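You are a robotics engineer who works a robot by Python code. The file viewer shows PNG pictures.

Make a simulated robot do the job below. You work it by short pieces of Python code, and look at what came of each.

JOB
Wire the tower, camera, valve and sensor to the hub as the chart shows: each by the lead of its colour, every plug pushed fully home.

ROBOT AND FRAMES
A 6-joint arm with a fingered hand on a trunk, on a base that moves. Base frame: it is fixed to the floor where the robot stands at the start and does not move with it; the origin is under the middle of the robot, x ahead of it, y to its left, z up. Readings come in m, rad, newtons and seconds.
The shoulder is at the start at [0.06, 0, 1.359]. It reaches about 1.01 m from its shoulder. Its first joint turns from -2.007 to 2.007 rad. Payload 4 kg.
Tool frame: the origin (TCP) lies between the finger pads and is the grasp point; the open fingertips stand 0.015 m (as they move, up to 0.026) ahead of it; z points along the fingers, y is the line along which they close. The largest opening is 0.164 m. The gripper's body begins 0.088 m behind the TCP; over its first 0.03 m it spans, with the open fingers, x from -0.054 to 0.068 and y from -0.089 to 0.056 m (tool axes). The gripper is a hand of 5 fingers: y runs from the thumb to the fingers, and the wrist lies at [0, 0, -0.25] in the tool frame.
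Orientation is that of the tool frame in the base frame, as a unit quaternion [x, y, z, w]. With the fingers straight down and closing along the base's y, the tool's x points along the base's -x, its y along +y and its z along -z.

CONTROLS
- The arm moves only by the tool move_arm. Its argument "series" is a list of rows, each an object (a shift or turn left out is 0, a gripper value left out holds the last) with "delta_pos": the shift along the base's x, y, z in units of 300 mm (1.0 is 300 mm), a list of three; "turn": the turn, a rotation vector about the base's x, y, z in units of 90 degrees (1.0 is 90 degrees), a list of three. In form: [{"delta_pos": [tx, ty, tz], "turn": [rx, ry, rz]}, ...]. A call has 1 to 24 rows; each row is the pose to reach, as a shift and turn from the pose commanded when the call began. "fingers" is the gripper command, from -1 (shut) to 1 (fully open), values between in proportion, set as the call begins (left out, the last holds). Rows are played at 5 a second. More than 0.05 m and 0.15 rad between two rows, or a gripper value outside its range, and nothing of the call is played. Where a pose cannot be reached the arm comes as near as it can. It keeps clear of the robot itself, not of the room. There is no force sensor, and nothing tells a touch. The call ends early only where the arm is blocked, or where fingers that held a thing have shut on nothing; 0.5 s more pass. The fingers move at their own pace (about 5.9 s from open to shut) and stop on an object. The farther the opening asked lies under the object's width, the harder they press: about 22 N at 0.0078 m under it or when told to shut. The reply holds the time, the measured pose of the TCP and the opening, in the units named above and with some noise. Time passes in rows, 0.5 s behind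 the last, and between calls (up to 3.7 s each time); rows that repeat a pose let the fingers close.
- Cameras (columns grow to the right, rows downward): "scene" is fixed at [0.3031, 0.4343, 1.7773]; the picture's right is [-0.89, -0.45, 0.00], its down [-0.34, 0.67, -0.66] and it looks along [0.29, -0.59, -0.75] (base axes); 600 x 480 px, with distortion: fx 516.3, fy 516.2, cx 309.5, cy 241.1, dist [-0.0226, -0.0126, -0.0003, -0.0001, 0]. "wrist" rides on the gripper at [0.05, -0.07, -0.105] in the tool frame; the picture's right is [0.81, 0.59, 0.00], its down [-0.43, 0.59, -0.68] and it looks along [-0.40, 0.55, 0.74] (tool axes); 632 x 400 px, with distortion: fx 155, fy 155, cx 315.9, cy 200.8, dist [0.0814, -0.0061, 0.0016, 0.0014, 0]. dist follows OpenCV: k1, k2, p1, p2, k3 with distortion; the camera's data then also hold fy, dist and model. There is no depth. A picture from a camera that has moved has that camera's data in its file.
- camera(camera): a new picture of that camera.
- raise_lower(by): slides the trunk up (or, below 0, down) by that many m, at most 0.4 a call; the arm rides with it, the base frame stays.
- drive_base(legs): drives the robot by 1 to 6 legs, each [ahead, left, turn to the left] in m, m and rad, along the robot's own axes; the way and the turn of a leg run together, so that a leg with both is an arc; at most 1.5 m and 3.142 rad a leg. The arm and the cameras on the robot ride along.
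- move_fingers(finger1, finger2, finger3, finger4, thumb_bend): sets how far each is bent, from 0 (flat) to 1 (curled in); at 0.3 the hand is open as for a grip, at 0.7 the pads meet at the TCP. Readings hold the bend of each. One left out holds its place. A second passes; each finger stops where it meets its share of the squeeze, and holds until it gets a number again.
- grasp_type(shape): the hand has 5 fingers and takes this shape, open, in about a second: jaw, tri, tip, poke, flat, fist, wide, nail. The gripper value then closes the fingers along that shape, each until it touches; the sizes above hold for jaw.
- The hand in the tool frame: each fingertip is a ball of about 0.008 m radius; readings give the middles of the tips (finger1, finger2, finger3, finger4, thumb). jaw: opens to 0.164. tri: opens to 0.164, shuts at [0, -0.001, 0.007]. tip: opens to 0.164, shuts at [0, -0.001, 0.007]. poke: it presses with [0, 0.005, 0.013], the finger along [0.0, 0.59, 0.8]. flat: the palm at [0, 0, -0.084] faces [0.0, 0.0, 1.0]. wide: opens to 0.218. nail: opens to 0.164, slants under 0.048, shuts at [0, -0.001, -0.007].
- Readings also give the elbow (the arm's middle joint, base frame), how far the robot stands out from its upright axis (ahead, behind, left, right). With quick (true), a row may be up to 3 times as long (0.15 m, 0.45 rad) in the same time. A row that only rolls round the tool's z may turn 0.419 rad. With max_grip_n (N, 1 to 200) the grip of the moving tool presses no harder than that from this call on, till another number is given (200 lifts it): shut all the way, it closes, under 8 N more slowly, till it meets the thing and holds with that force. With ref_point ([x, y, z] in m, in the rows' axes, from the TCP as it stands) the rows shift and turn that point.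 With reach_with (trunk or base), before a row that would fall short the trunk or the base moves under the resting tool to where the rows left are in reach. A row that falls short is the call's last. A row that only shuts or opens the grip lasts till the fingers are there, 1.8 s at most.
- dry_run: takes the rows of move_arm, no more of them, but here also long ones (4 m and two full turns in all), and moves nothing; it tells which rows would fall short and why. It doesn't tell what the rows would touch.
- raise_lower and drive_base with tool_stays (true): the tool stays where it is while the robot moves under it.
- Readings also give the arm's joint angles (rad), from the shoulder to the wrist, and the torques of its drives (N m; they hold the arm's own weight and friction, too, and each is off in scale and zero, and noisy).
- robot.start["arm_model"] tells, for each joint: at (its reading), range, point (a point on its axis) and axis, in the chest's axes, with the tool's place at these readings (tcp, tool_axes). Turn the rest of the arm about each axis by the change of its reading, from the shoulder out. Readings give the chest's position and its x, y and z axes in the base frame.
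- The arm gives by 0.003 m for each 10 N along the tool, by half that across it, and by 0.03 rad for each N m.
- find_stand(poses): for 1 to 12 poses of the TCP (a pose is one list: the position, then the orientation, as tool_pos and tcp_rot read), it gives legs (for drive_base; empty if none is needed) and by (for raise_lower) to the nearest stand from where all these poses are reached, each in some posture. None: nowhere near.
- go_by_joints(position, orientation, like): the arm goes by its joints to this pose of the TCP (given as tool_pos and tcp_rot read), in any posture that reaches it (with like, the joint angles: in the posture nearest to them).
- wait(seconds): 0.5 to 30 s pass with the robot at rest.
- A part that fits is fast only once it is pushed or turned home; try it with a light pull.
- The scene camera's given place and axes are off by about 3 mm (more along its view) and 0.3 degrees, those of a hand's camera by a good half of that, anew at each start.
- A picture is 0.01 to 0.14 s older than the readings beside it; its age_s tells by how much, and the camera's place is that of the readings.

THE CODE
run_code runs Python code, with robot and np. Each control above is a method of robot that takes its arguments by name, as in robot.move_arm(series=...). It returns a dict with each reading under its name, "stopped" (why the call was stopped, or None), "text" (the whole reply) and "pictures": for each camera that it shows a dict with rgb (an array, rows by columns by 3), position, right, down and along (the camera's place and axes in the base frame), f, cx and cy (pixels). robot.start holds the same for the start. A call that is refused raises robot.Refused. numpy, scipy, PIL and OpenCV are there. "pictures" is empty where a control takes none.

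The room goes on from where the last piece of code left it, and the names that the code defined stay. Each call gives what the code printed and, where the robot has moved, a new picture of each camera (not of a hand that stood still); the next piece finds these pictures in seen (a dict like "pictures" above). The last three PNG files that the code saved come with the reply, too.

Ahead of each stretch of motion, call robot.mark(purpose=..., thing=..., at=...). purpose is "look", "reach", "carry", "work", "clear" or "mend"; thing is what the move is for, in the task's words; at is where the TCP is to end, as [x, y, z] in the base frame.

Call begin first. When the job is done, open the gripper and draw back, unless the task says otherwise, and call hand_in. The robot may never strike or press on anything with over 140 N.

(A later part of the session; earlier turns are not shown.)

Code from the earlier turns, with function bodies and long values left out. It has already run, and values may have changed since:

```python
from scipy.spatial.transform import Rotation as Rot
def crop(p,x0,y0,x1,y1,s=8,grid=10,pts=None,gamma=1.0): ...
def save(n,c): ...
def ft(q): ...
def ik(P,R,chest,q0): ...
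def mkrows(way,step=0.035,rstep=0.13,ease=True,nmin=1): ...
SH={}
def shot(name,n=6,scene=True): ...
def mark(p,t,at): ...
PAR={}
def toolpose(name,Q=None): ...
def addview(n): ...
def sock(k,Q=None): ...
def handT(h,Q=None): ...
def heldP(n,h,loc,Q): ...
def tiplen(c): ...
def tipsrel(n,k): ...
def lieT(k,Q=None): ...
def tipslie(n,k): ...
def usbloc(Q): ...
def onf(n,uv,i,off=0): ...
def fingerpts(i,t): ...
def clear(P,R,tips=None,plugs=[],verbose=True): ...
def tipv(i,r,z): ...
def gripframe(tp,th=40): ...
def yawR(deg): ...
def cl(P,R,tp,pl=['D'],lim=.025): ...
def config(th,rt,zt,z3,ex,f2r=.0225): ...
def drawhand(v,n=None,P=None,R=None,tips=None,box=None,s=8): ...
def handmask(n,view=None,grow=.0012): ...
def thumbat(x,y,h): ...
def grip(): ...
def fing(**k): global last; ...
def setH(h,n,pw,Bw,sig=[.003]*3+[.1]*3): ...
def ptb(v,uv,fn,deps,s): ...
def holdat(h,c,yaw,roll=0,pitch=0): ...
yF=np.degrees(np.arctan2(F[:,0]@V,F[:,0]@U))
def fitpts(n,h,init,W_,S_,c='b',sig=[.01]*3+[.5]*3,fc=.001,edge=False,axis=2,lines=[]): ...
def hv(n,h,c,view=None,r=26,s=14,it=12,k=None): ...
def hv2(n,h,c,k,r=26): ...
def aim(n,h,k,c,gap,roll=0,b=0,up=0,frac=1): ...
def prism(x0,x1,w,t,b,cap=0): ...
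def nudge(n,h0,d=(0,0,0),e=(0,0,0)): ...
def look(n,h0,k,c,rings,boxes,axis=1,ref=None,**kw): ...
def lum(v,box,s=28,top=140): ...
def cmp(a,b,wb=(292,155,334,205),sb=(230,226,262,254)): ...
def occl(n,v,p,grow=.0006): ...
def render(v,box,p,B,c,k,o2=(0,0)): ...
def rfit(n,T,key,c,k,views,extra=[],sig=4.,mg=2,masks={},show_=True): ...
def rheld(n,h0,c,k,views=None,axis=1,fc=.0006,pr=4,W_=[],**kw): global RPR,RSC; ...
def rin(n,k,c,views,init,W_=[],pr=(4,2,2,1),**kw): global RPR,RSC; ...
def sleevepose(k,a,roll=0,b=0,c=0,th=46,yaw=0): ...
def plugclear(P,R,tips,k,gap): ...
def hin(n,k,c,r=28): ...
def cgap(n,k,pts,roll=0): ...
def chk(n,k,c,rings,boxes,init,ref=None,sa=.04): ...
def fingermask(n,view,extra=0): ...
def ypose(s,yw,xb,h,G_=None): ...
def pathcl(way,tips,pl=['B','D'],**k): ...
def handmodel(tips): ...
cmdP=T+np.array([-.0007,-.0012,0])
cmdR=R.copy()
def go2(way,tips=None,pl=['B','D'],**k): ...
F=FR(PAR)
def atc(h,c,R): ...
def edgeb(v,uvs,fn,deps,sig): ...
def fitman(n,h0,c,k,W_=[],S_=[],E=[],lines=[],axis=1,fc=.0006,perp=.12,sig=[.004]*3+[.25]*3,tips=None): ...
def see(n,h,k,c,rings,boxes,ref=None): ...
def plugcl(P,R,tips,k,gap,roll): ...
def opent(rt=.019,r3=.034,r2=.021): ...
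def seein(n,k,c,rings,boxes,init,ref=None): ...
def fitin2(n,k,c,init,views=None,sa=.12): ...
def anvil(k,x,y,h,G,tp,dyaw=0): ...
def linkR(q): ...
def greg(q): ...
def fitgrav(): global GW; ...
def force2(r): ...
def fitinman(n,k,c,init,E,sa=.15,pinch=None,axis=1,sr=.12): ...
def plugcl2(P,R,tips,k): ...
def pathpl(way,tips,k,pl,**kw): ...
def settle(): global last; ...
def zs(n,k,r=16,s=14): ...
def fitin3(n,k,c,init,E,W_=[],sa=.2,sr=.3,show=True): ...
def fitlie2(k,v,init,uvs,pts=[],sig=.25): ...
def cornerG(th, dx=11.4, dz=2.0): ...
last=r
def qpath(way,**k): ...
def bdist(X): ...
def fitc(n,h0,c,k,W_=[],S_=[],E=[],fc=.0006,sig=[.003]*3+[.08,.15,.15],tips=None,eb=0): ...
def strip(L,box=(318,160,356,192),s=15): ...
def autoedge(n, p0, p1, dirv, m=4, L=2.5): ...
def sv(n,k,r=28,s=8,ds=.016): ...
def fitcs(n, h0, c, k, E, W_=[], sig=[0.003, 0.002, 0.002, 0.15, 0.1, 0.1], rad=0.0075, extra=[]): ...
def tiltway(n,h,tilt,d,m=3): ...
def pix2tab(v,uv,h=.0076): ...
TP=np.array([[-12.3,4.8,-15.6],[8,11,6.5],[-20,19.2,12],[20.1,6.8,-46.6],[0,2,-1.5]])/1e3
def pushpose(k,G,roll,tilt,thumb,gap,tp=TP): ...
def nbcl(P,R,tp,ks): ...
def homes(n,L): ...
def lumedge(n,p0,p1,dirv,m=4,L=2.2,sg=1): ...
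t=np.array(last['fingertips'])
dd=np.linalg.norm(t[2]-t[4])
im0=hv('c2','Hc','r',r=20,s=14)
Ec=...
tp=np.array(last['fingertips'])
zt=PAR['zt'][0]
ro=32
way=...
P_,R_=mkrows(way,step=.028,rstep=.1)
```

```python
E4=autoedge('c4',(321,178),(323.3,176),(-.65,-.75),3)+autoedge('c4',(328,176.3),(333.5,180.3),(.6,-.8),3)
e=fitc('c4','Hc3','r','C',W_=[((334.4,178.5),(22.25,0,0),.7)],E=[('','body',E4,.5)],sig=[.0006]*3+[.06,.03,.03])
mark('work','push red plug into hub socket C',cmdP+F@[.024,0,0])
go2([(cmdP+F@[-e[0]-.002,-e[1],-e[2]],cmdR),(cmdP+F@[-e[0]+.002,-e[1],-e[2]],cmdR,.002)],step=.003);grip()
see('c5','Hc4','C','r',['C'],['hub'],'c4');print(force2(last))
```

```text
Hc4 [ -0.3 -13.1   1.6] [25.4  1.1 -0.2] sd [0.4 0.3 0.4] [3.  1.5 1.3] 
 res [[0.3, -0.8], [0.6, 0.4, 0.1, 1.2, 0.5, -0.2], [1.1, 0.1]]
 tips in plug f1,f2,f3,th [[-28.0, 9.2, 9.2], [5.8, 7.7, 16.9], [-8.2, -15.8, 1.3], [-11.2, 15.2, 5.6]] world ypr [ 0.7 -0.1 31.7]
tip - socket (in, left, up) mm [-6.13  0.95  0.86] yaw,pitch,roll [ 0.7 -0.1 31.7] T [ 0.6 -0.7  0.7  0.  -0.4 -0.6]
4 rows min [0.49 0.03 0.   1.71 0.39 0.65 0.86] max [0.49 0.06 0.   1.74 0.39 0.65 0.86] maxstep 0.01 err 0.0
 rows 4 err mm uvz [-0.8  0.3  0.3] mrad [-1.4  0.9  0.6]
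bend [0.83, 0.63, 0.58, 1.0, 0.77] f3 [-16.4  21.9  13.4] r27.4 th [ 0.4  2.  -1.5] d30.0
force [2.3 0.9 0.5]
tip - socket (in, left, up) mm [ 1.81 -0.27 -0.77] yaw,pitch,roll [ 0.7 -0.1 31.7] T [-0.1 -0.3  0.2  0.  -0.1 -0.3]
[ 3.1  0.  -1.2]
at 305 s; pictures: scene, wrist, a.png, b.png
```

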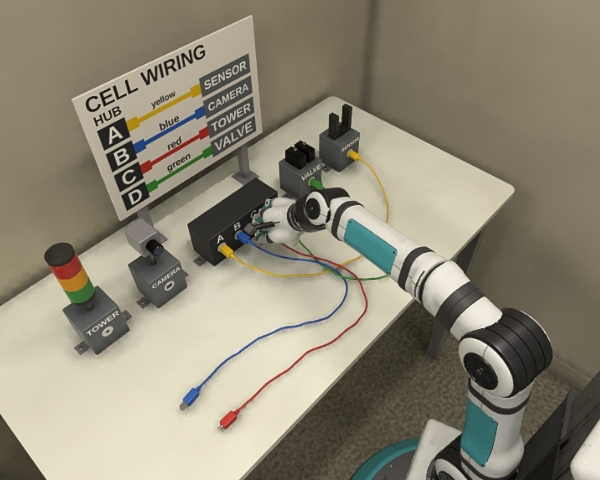

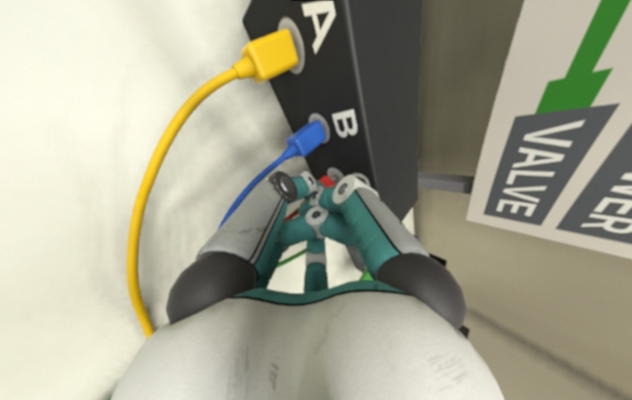

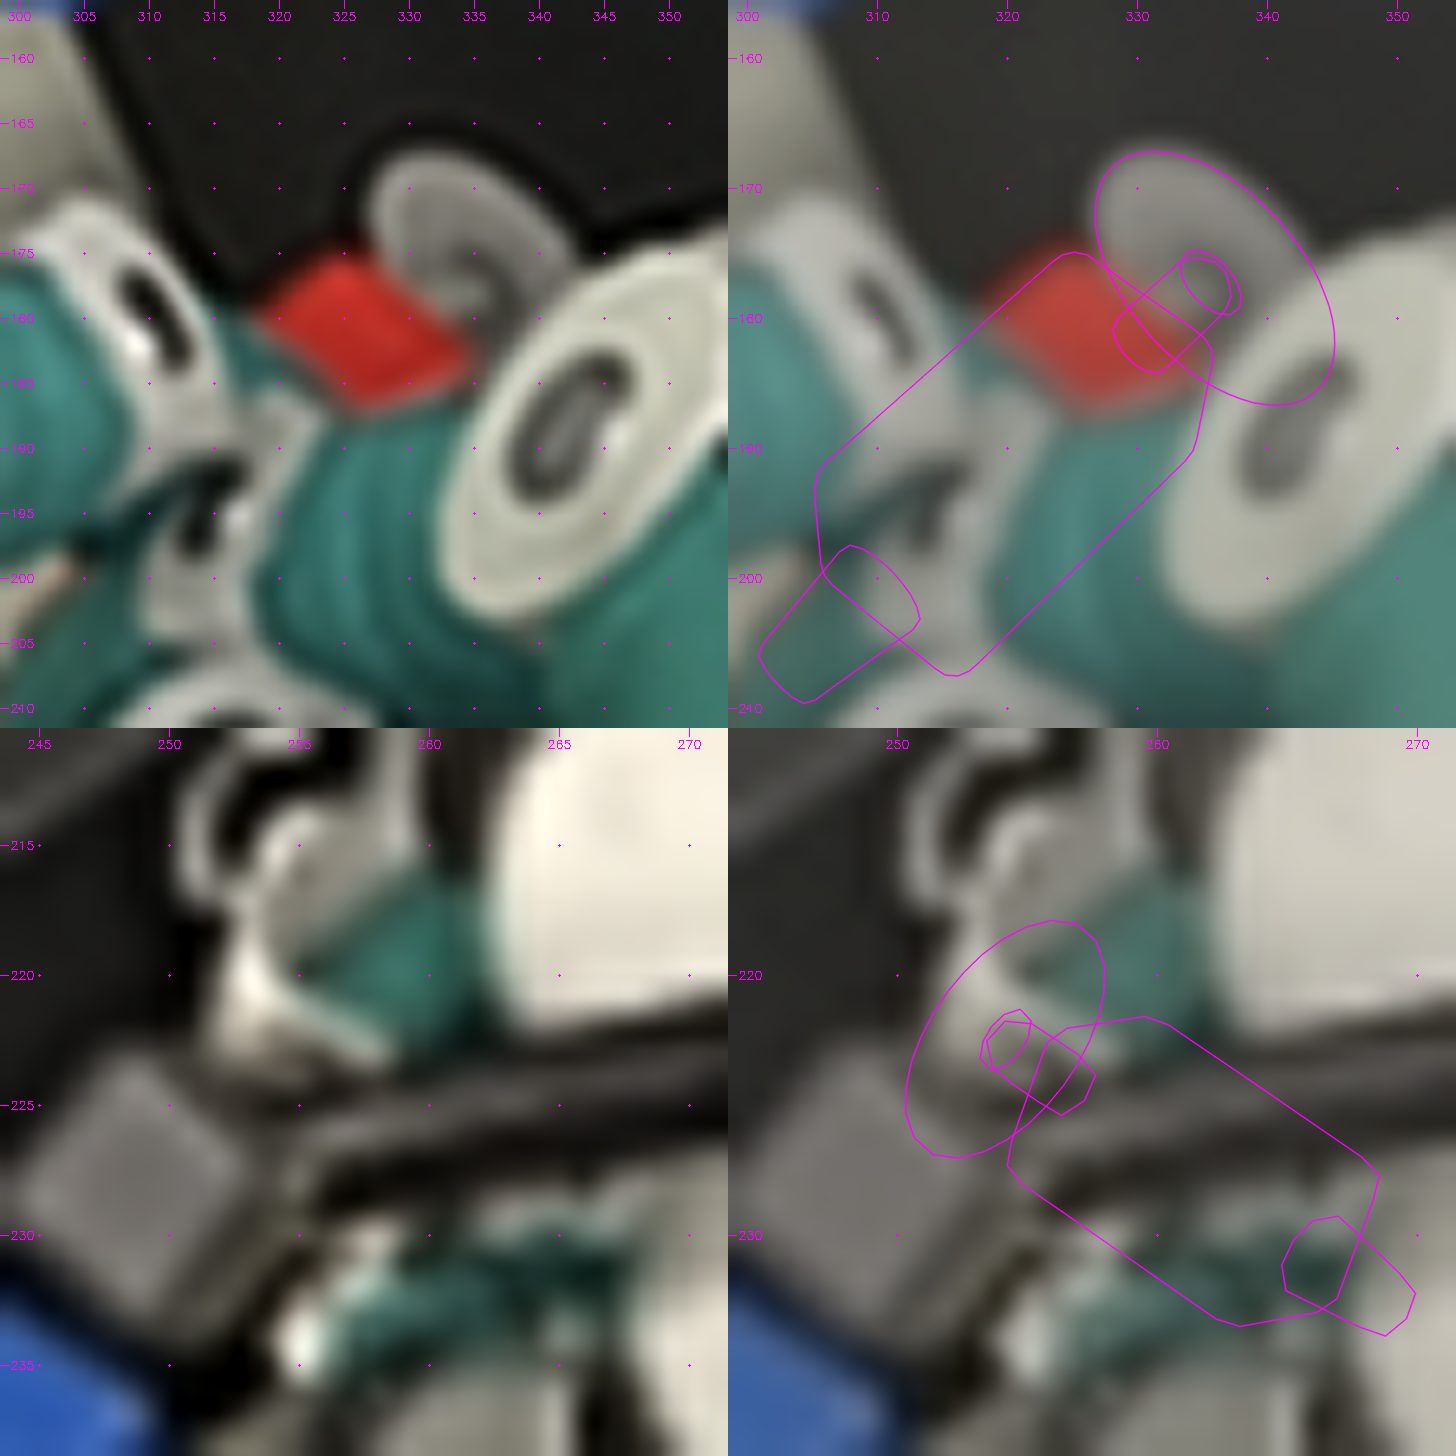

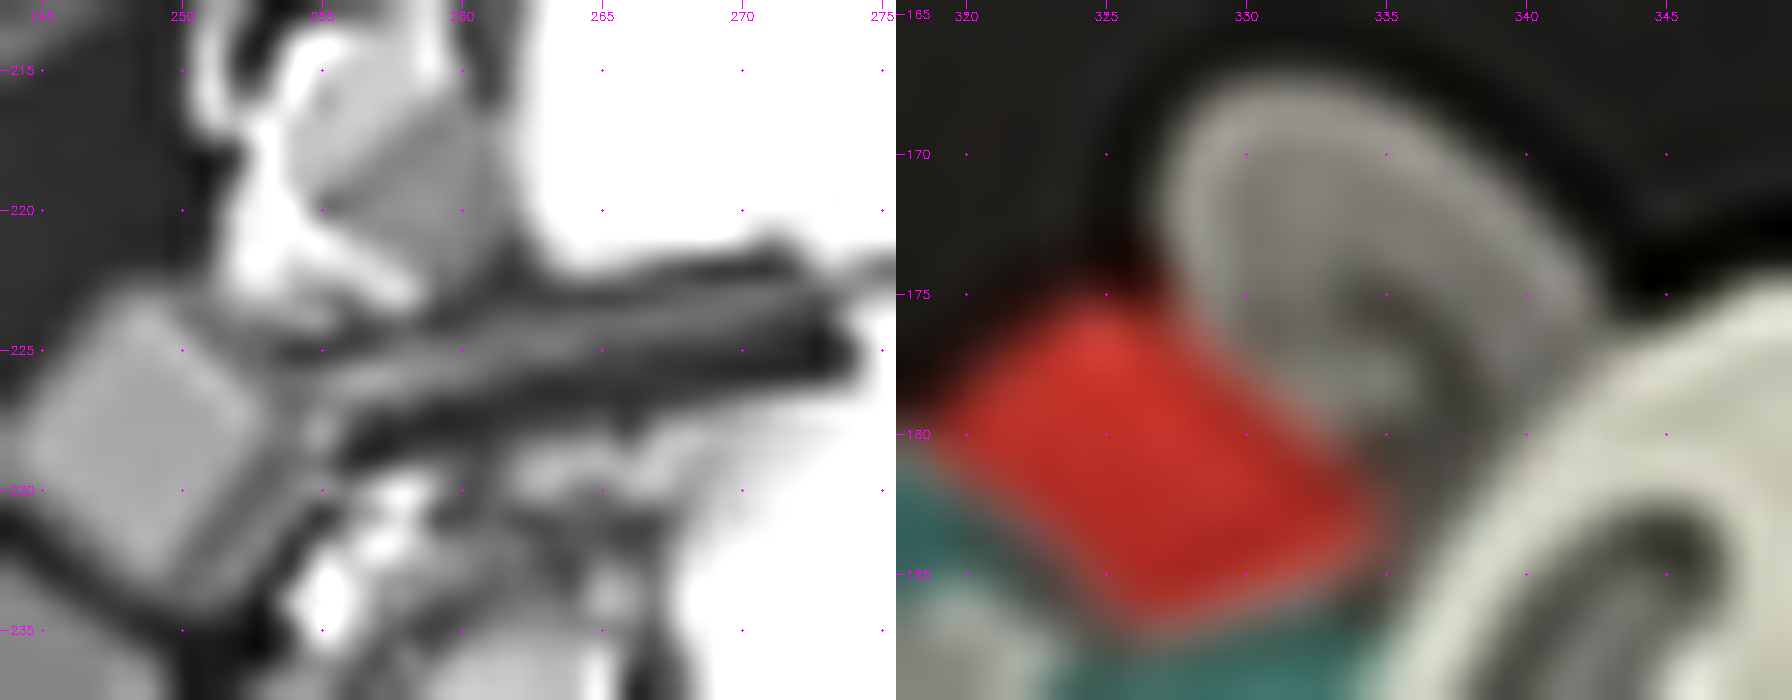

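```python
E5=autoedge('c5',(320.7,178),(323,176),(-.65,-.75),3)+autoedge('c5',(327.7,176.3),(333.2,180.5),(.6,-.8),3)
fitcs('c5','Hc4','r','C',[('','body',E5,.5)],sig=[.001,.001,.001,.06,.03,.03])
def tilttab(n,h,k,L,nb):
    tp=np.array(SH[n]['r']['fingertips']);T,R=toolpose(n);a_,B_=handT(h);pw=T+R@a_;Bw=R@B_;mid=(tp[2]+tp[4])/2
    for tilt,dx in L:
        R2=Rot.from_rotvec(-Bw[:,1]*np.radians(tilt)).as_matrix()@R;T2=T+R@mid+Bw@[dx/1e3,0,0]-R2@mid
        print(tilt,dx,((T2+TP[[0,1,2,4]]@R2.T-pw)@Bw*1e3).round(1).tolist(),'f2 .66',((T2+R2@tipv(1,.0172,.007)-pw)@Bw*1e3).round(1),cl(T2+.0075*F[:,0],R2,TP,[]),nbcl(T2+.0075*F[:,0],R2,TP,nb),ik(T2,R2,np.array(last['chest position']),last['joint angles'])[0].round(2)[4:])
tilttab('c5','Hc5','C',[(0,0),(8,6.5),(11,7),(14,7),(17,7)],'BD')
```

```text
sd [0.4 0.3 0.4] [2.9 1.2 1. ] res [[0.6, 0.5, 0.2, 0.2, -0.2, -0.5], [-0.8, -0.7, 0.4, -0.5]] 
 tips in plug f1,f2,f3,th [[-26.9, 8.9, 10.1], [7.1, 7.2, 16.9], [-6.8, -14.6, 0.7], [-10.2, 14.7, 6.0]]
tip - socket (in, left, up) mm [ 1.    0.13 -0.08] yaw,pitch,roll [ 0.3 -1.5 32. ] T [-0.1 -0.3  0.2  0.  -0.1 -0.3]
0 0 [[-27.9, 9.7, 11.2], [2.7, 9.7, 9.7], [-10.8, -14.2, -1.7], [-10.4, 14.5, 5.9]] f2 .66 [ 5.1  8.5 12.1] {'hub': (6.2, 'f2')} {'B': [(13.8, 'th'), (19.0, 'th')], 'D': [(7.3, 'f3'), (9.0, 'f3')]} [0.39 0.65 0.87]
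8 6.5 [[-22.3, 9.7, 8.4], [8.2, 9.7, 11.2], [-3.6, -14.2, -2.0], [-4.3, 14.5, 5.6]] f2 .66 [10.3  8.5 13.9] {'hub': (1.4, 'f2')} {'B': [(8.9, 'th'), (14.6, 'th')], 'D': [(6.5, 'f3'), (8.7, 'f3')]} [0.41 0.45 0.9 ]
11 7 [[-22.1, 9.7, 7.3], [8.2, 9.7, 11.7], [-2.8, -14.2, -2.0], [-3.9, 14.5, 5.4]] f2 .66 [10.2  8.5 14.5] {'hub': (1.3, 'f2')} {'B': [(7.6, 'th'), (13.2, 'th')], 'D': [(7.0, 'f3'), (9.0, 'f3')]} [0.42 0.37 0.91]
14 7 [[-22.3, 9.7, 6.2], [7.8, 9.7, 12.2], [-2.5, -14.2, -2.1], [-4.0, 14.5, 5.3]] f2 .66 [ 9.6  8.5 15.1] {'hub': (1.8, 'f2')} {'B': [(6.5, 'th'), (11.7, 'th')], 'D': [(7.6, 'f3'), (9.1, 'f3')]} [0.42 0.3  0.92]
17 7 [[-22.4, 9.7, 5.1], [7.3, 9.7, 12.7], [-2.2, -14.2, -2.2], [-4.1, 14.5, 5.2]] f2 .66 [ 9.   8.5 15.7] {'hub': (2.3, 'f2')} {'B': [(5.5, 'th'), (10.3, 'th')], 'D': [(8.2, 'f3'), (9.2, 'f3')]} [0.43 0.22 0.93]
at 305 s; pictures: none, as the robot has not moved
```

```python
T,R=toolpose('c5');a_,B_=handT('Hc5');pw=T+R@a_;Bw=R@B_
go2(tiltway('c5','Hc5',14,[9,0,.6]),step=.002,rstep=.035);grip()
fing(finger2=.66)
see('c6','Hc5','C','r',['C'],['hub']);print(force2(last));t=tipsrel('c6','C');print('in roll frame',(t[[0,1,2,4]]@Rot.from_euler('x',32,degrees=True).as_matrix()).round(1).tolist());strip(['c5','c6'],(290,155,355,215),s=14);print(np.array(last['fingertips'])[:2]*1e3)
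```

```text
7 rows min [ 0.44 -0.    0.    1.71  0.39  0.3   0.87] max [0.48 0.05 0.   1.88 0.43 0.65 0.91] maxstep 0.06 err 0.0
 rows 7 err mm uvz [-0.9 -1.4  1.7] mrad [ 1.7  3.2 -4.5]
bend [0.84, 0.63, 0.58, 1.0, 0.78] f3 [-18.6  21.8  12.5] r28.7 th [-0.2  1.7 -1.3] d30.5
t 308.0 None bend [0.84, 0.66, 0.58, 1.0, 0.76] f3 [-18.6  21.8  12.5] r28.7 th [-0.2  1.7 -1.3] d30.5
tip - socket (in, left, up) mm [10.06 -5.95  7.81] yaw,pitch,roll [ -7.6 -13.   33.2] T [ 0.3 -0.  -0.8  0.7  0.  -0.5]
[3.3 0.6 0.5]
c6 tips rel. socket f1,f2,f3,th [[-43.1, 2.2, 10.0], [-13.2, -1.5, 18.2], [-22.6, -14.8, -8.0], [-25.8, 8.1, 12.0]] mid [-24.2  -3.4   2. ]
in roll frame [[-43.1, 7.1, 7.3], [-13.2, 8.3, 16.2], [-22.6, -16.8, 1.1], [-25.8, 13.2, 5.9]]
[[-12.1   5.9 -14.7]
 [ 10.2  13.    6.1]]
at 308 s; pictures: scene, wrist, b.png, a.png
```

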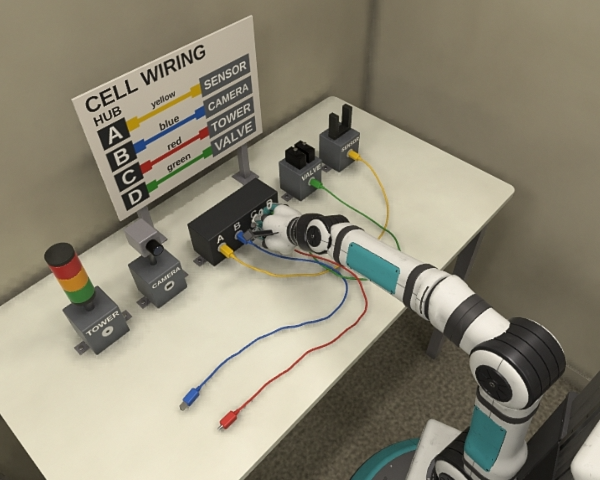

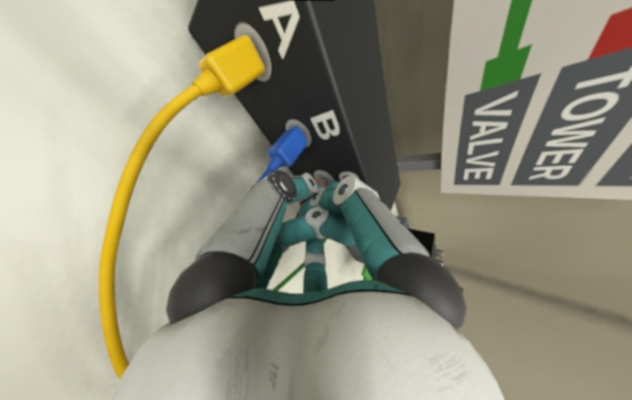

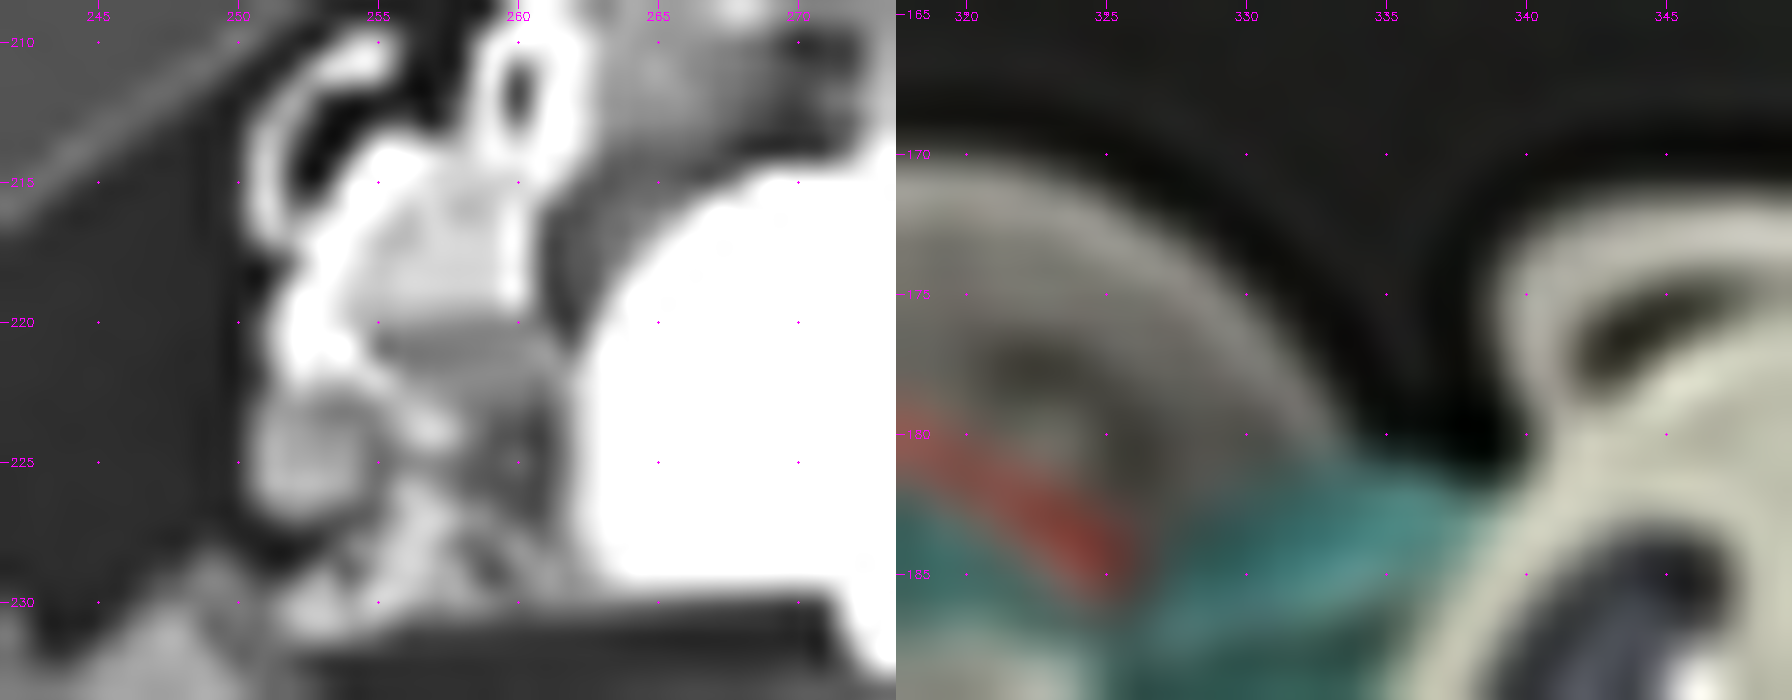

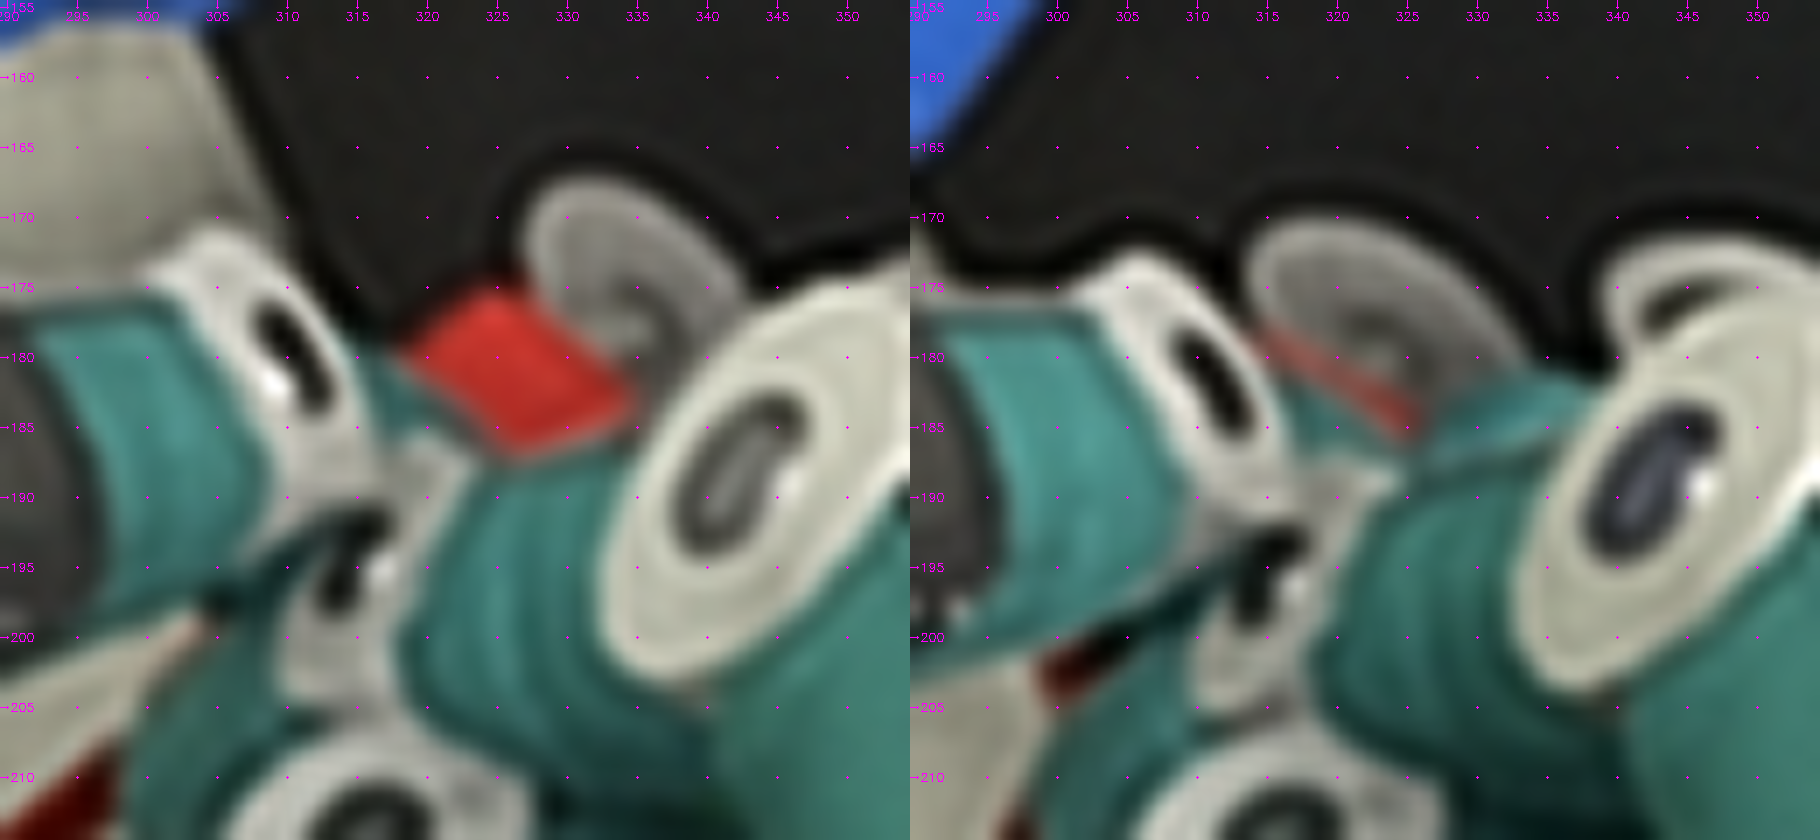

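```python
E6=autoedge('c6',(318,179.2),(324,182.7),(.5,-.85),4,1.8)+autoedge('c6',(326.2,185),(326.2,185.1),(1,.2),1,1.8)
print(np.array(E6).tolist())
setH('Hx','c6',pw,Bw);fitcs('c6','Hx','r','C',[('','body',E6,.4)],sig=[.003,.004,.004,.1,.15,.15]);hv2('c6','Hc6','r','C')
save('/tmp/b.png',np.hstack([crop(SH[n],275,175,330,250,12,5,gamma=.6) for n in('c6','a21')]))
```

```text
[[318.31, 178.66], [320.4, 179.68], [322.4, 180.85], [324.36, 182.09], [325.45, 184.85]]
sd [0.3 0.6 0.7] [4.1 1.8 1.8] res [[-0.0, 0.3, 0.2, -0.1, -0.3], [0.3, 0.1, 0.1, -0.1]] 
 tips in plug f1,f2,f3,th [[-20.6, 9.7, 12.6], [10.2, 8.8, 18.0], [-2.5, -15.3, 3.7], [-3.2, 14.7, 9.3]]
tip - socket (in, left, up) mm [4.15 0.01 0.34] yaw,pitch,roll [-0.4 -7.6 31. ] T [ 0.3 -0.  -0.8  0.7  0.  -0.5]
at 308 s; pictures: a.png, b.png
```

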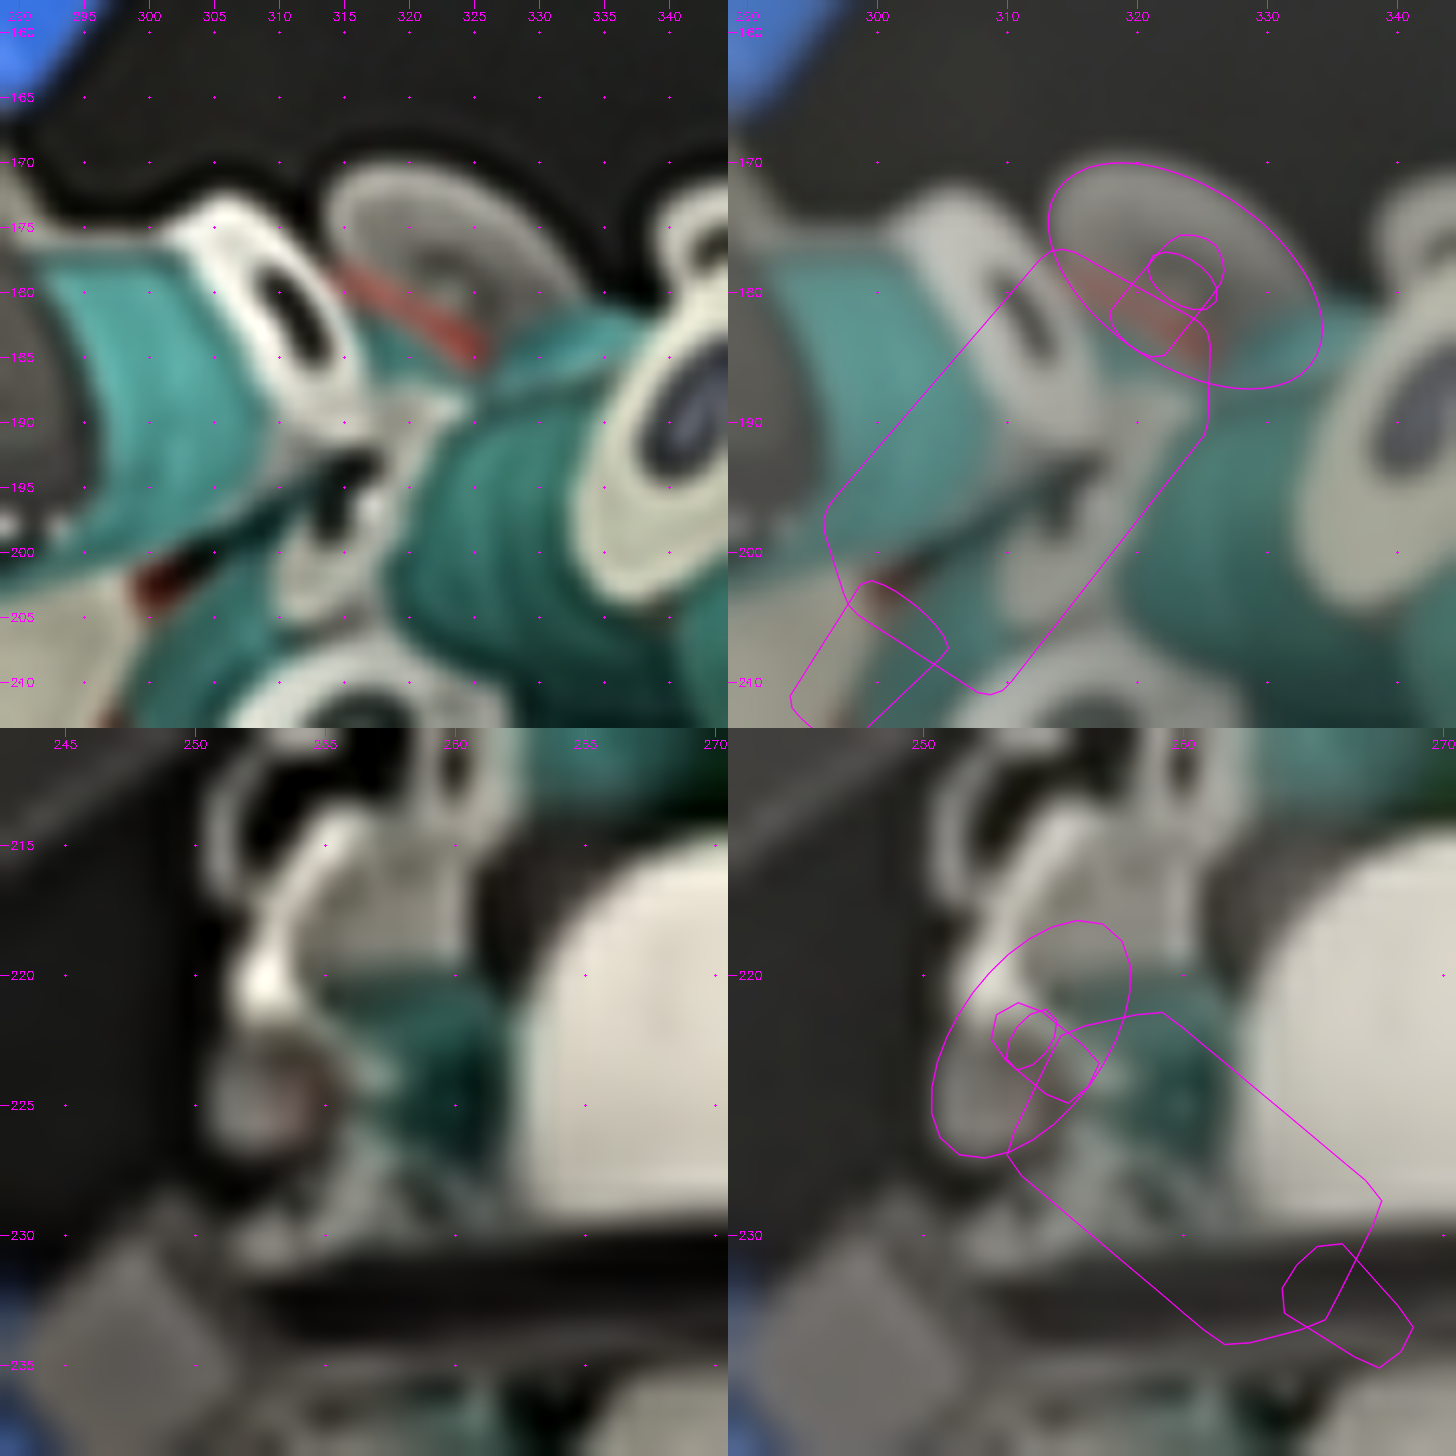

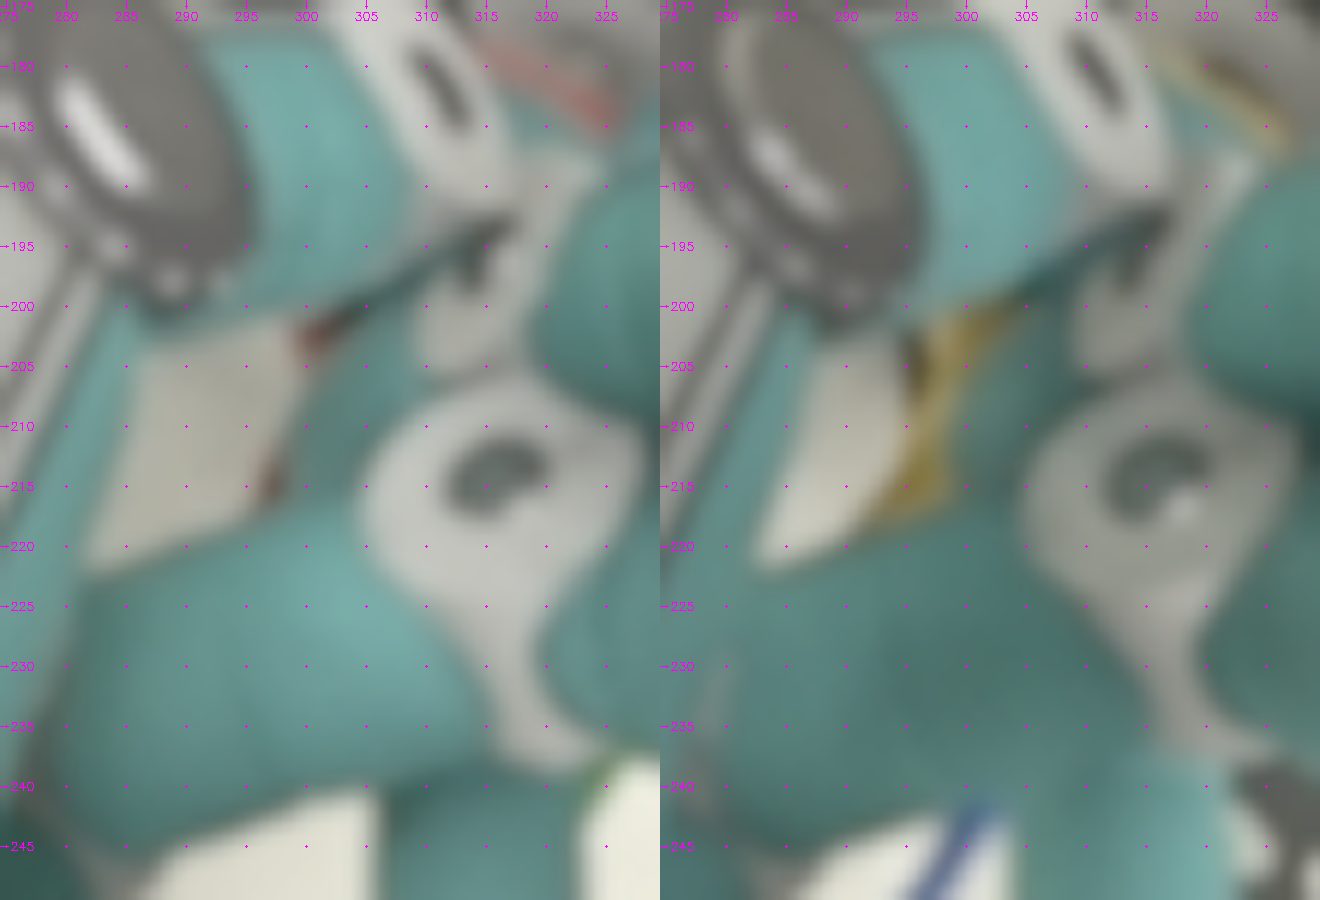

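```python
fitcs('c6','Hx','r','C',[('','body',E6+[(298.5,202.5),(299.3,205)],.4),('','boot',[(296.3,213),(295.4,215.5)],.6)],W_=[((322.4,179.8),(22.25,0,0),.6)],sig=[.003,.004,.004,.15,.15,.15],extra=[0]);hv2('c6','Hc6','r','C')
print('rear centre',((heldP('c6','Hc6',np.array([-.015,0,0]),PAR)-sock('C'))@F*1e3).round(1))
```

```text
sd [0.2 0.3 0.3] [3.9 1.  0.9] res [[2.2, -2.4], [1.3, 1.1, 0.4, -0.4, -1.1, -0.7, -0.3], [-0.3, 2.1], [0.1, -0.6, -0.1, 0.3, -0.7]] 
 tips in plug f1,f2,f3,th [[-21.0, 9.7, 10.1], [9.3, 8.1, 17.6], [-2.5, -15.1, 1.3], [-3.4, 14.6, 8.3]]
tip - socket (in, left, up) mm [3.87 0.19 0.01] yaw,pitch,roll [ 2.2 -4.3 28. ] T [ 0.3 -0.  -0.8  0.7  0.  -0.5]
rear centre [-36.   -1.3  -3. ]
at 308 s; pictures: a.png
```

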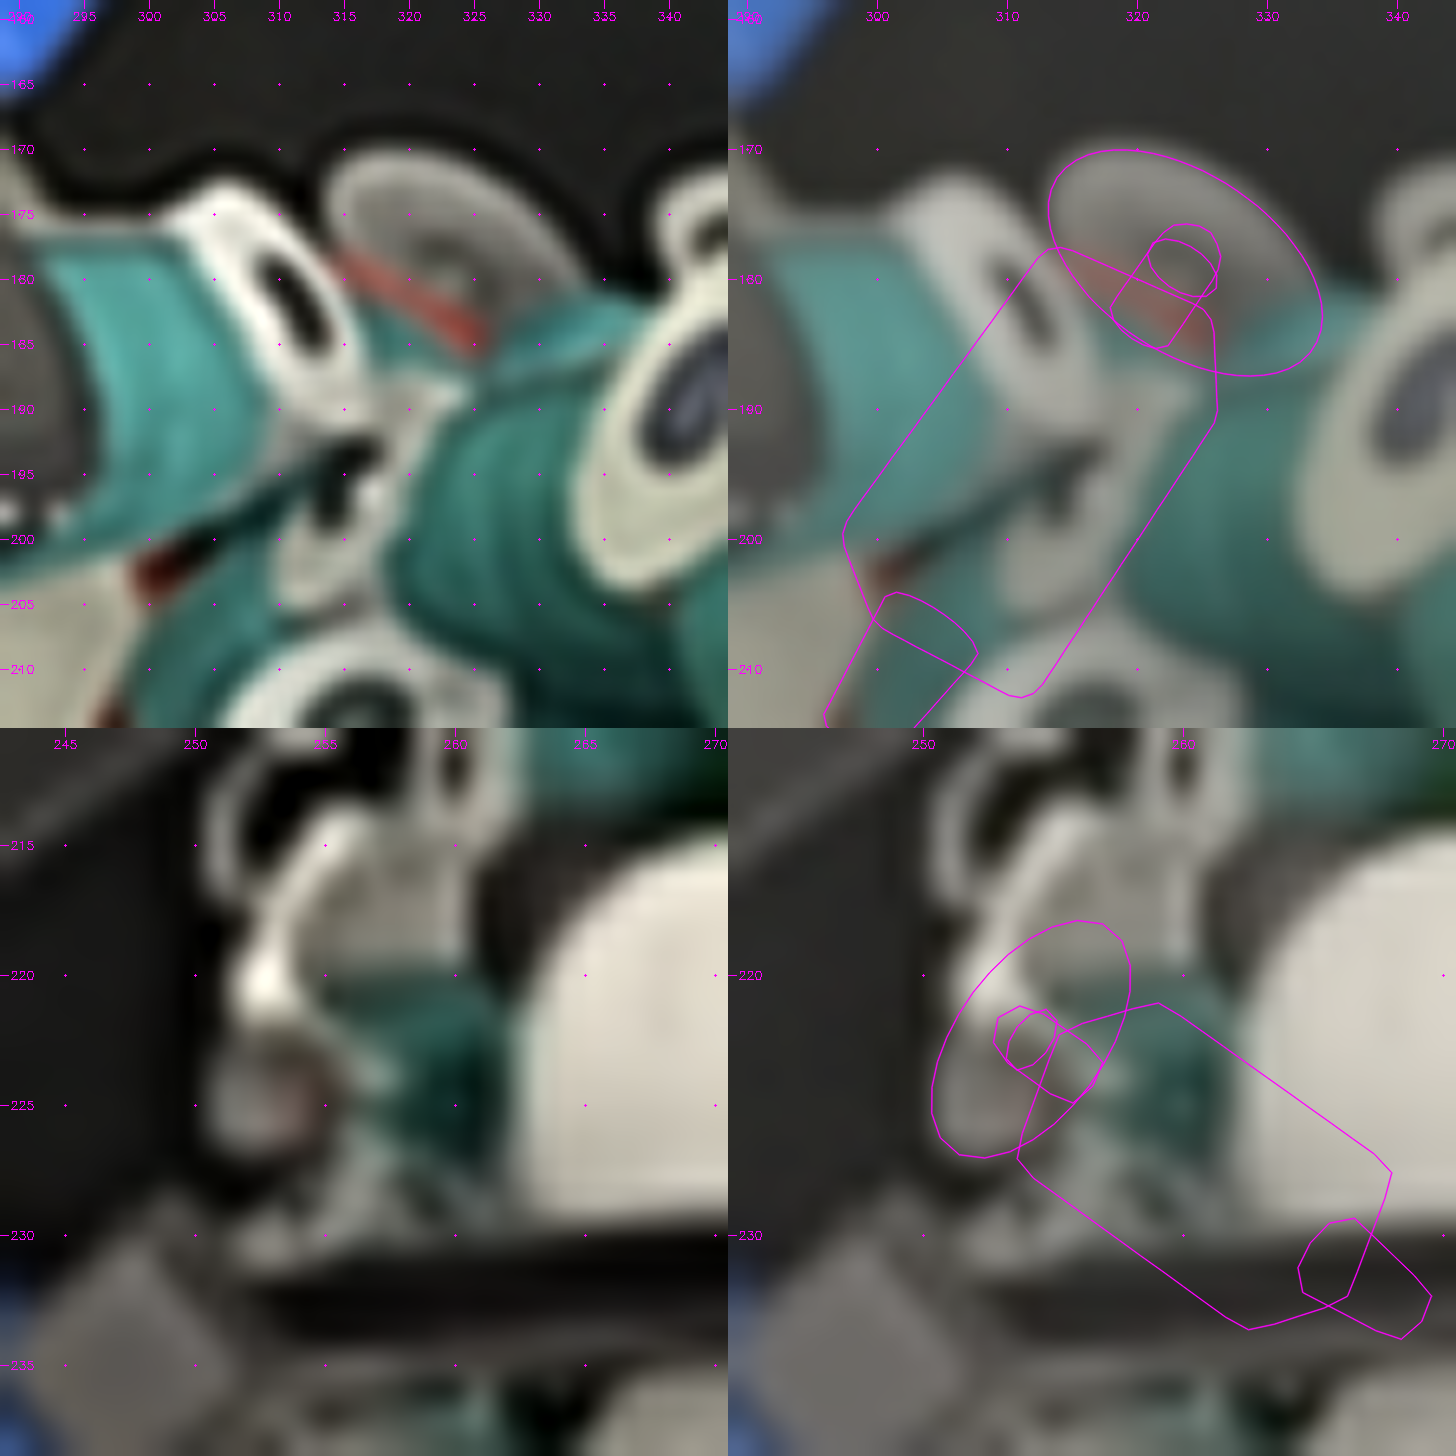

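```python
go2([(cmdP+F@[.0007,.0012,.002],cmdR),(cmdP+F@[.007,.0012,.0018],cmdR)],step=.0018);grip()
see('c7','Hc6','C','r',['C'],['hub']);print(force2(last));t=tipsrel('c7','C');print('in roll frame',(t[[0,1,2,4]]@Rot.from_euler('x',32,degrees=True).as_matrix()).round(1).tolist());strip(['c6','c7'],(285,160,350,220),s=14);print(np.array(last['fingertips'])[:2]*1e3)
```

```text
5 rows min [ 0.44 -0.01  0.    1.85  0.41  0.3   0.92] max [0.44 0.01 0.   1.88 0.42 0.3  0.94] maxstep 0.01 err 0.0
 rows 5 err mm uvz [-3.5 -3.2  0.2] mrad [ 0.6  0.4 -7.1]
bend [0.85, 0.66, 0.57, 1.0, 0.75] f3 [-18.6  21.8  12.5] r28.7 th [ 0.3  3.1 -2.5] d30.5
tip - socket (in, left, up) mm [8.55 0.41 2.08] yaw,pitch,roll [ 2.1 -4.3 28. ] T [ 1.   0.4  1.1  0.3 -0.4 -0.3]
[ 9.3  2.  -0.7]
c7 tips rel. socket f1,f2,f3,th [[-40.5, 2.8, 12.4], [-8.5, -1.3, 20.2], [-17.9, -14.6, -5.9], [-21.8, 7.0, 15.3]] mid [-19.8  -3.8   4.7]
in roll frame [[-40.5, 8.9, 9.0], [-8.5, 9.6, 17.8], [-17.9, -15.5, 2.7], [-21.8, 14.1, 9.3]]
[[-12.8   5.5 -16.6]
 [ 10.2  13.    6.1]]
at 309 s; pictures: scene, wrist, b.png, a.png
```

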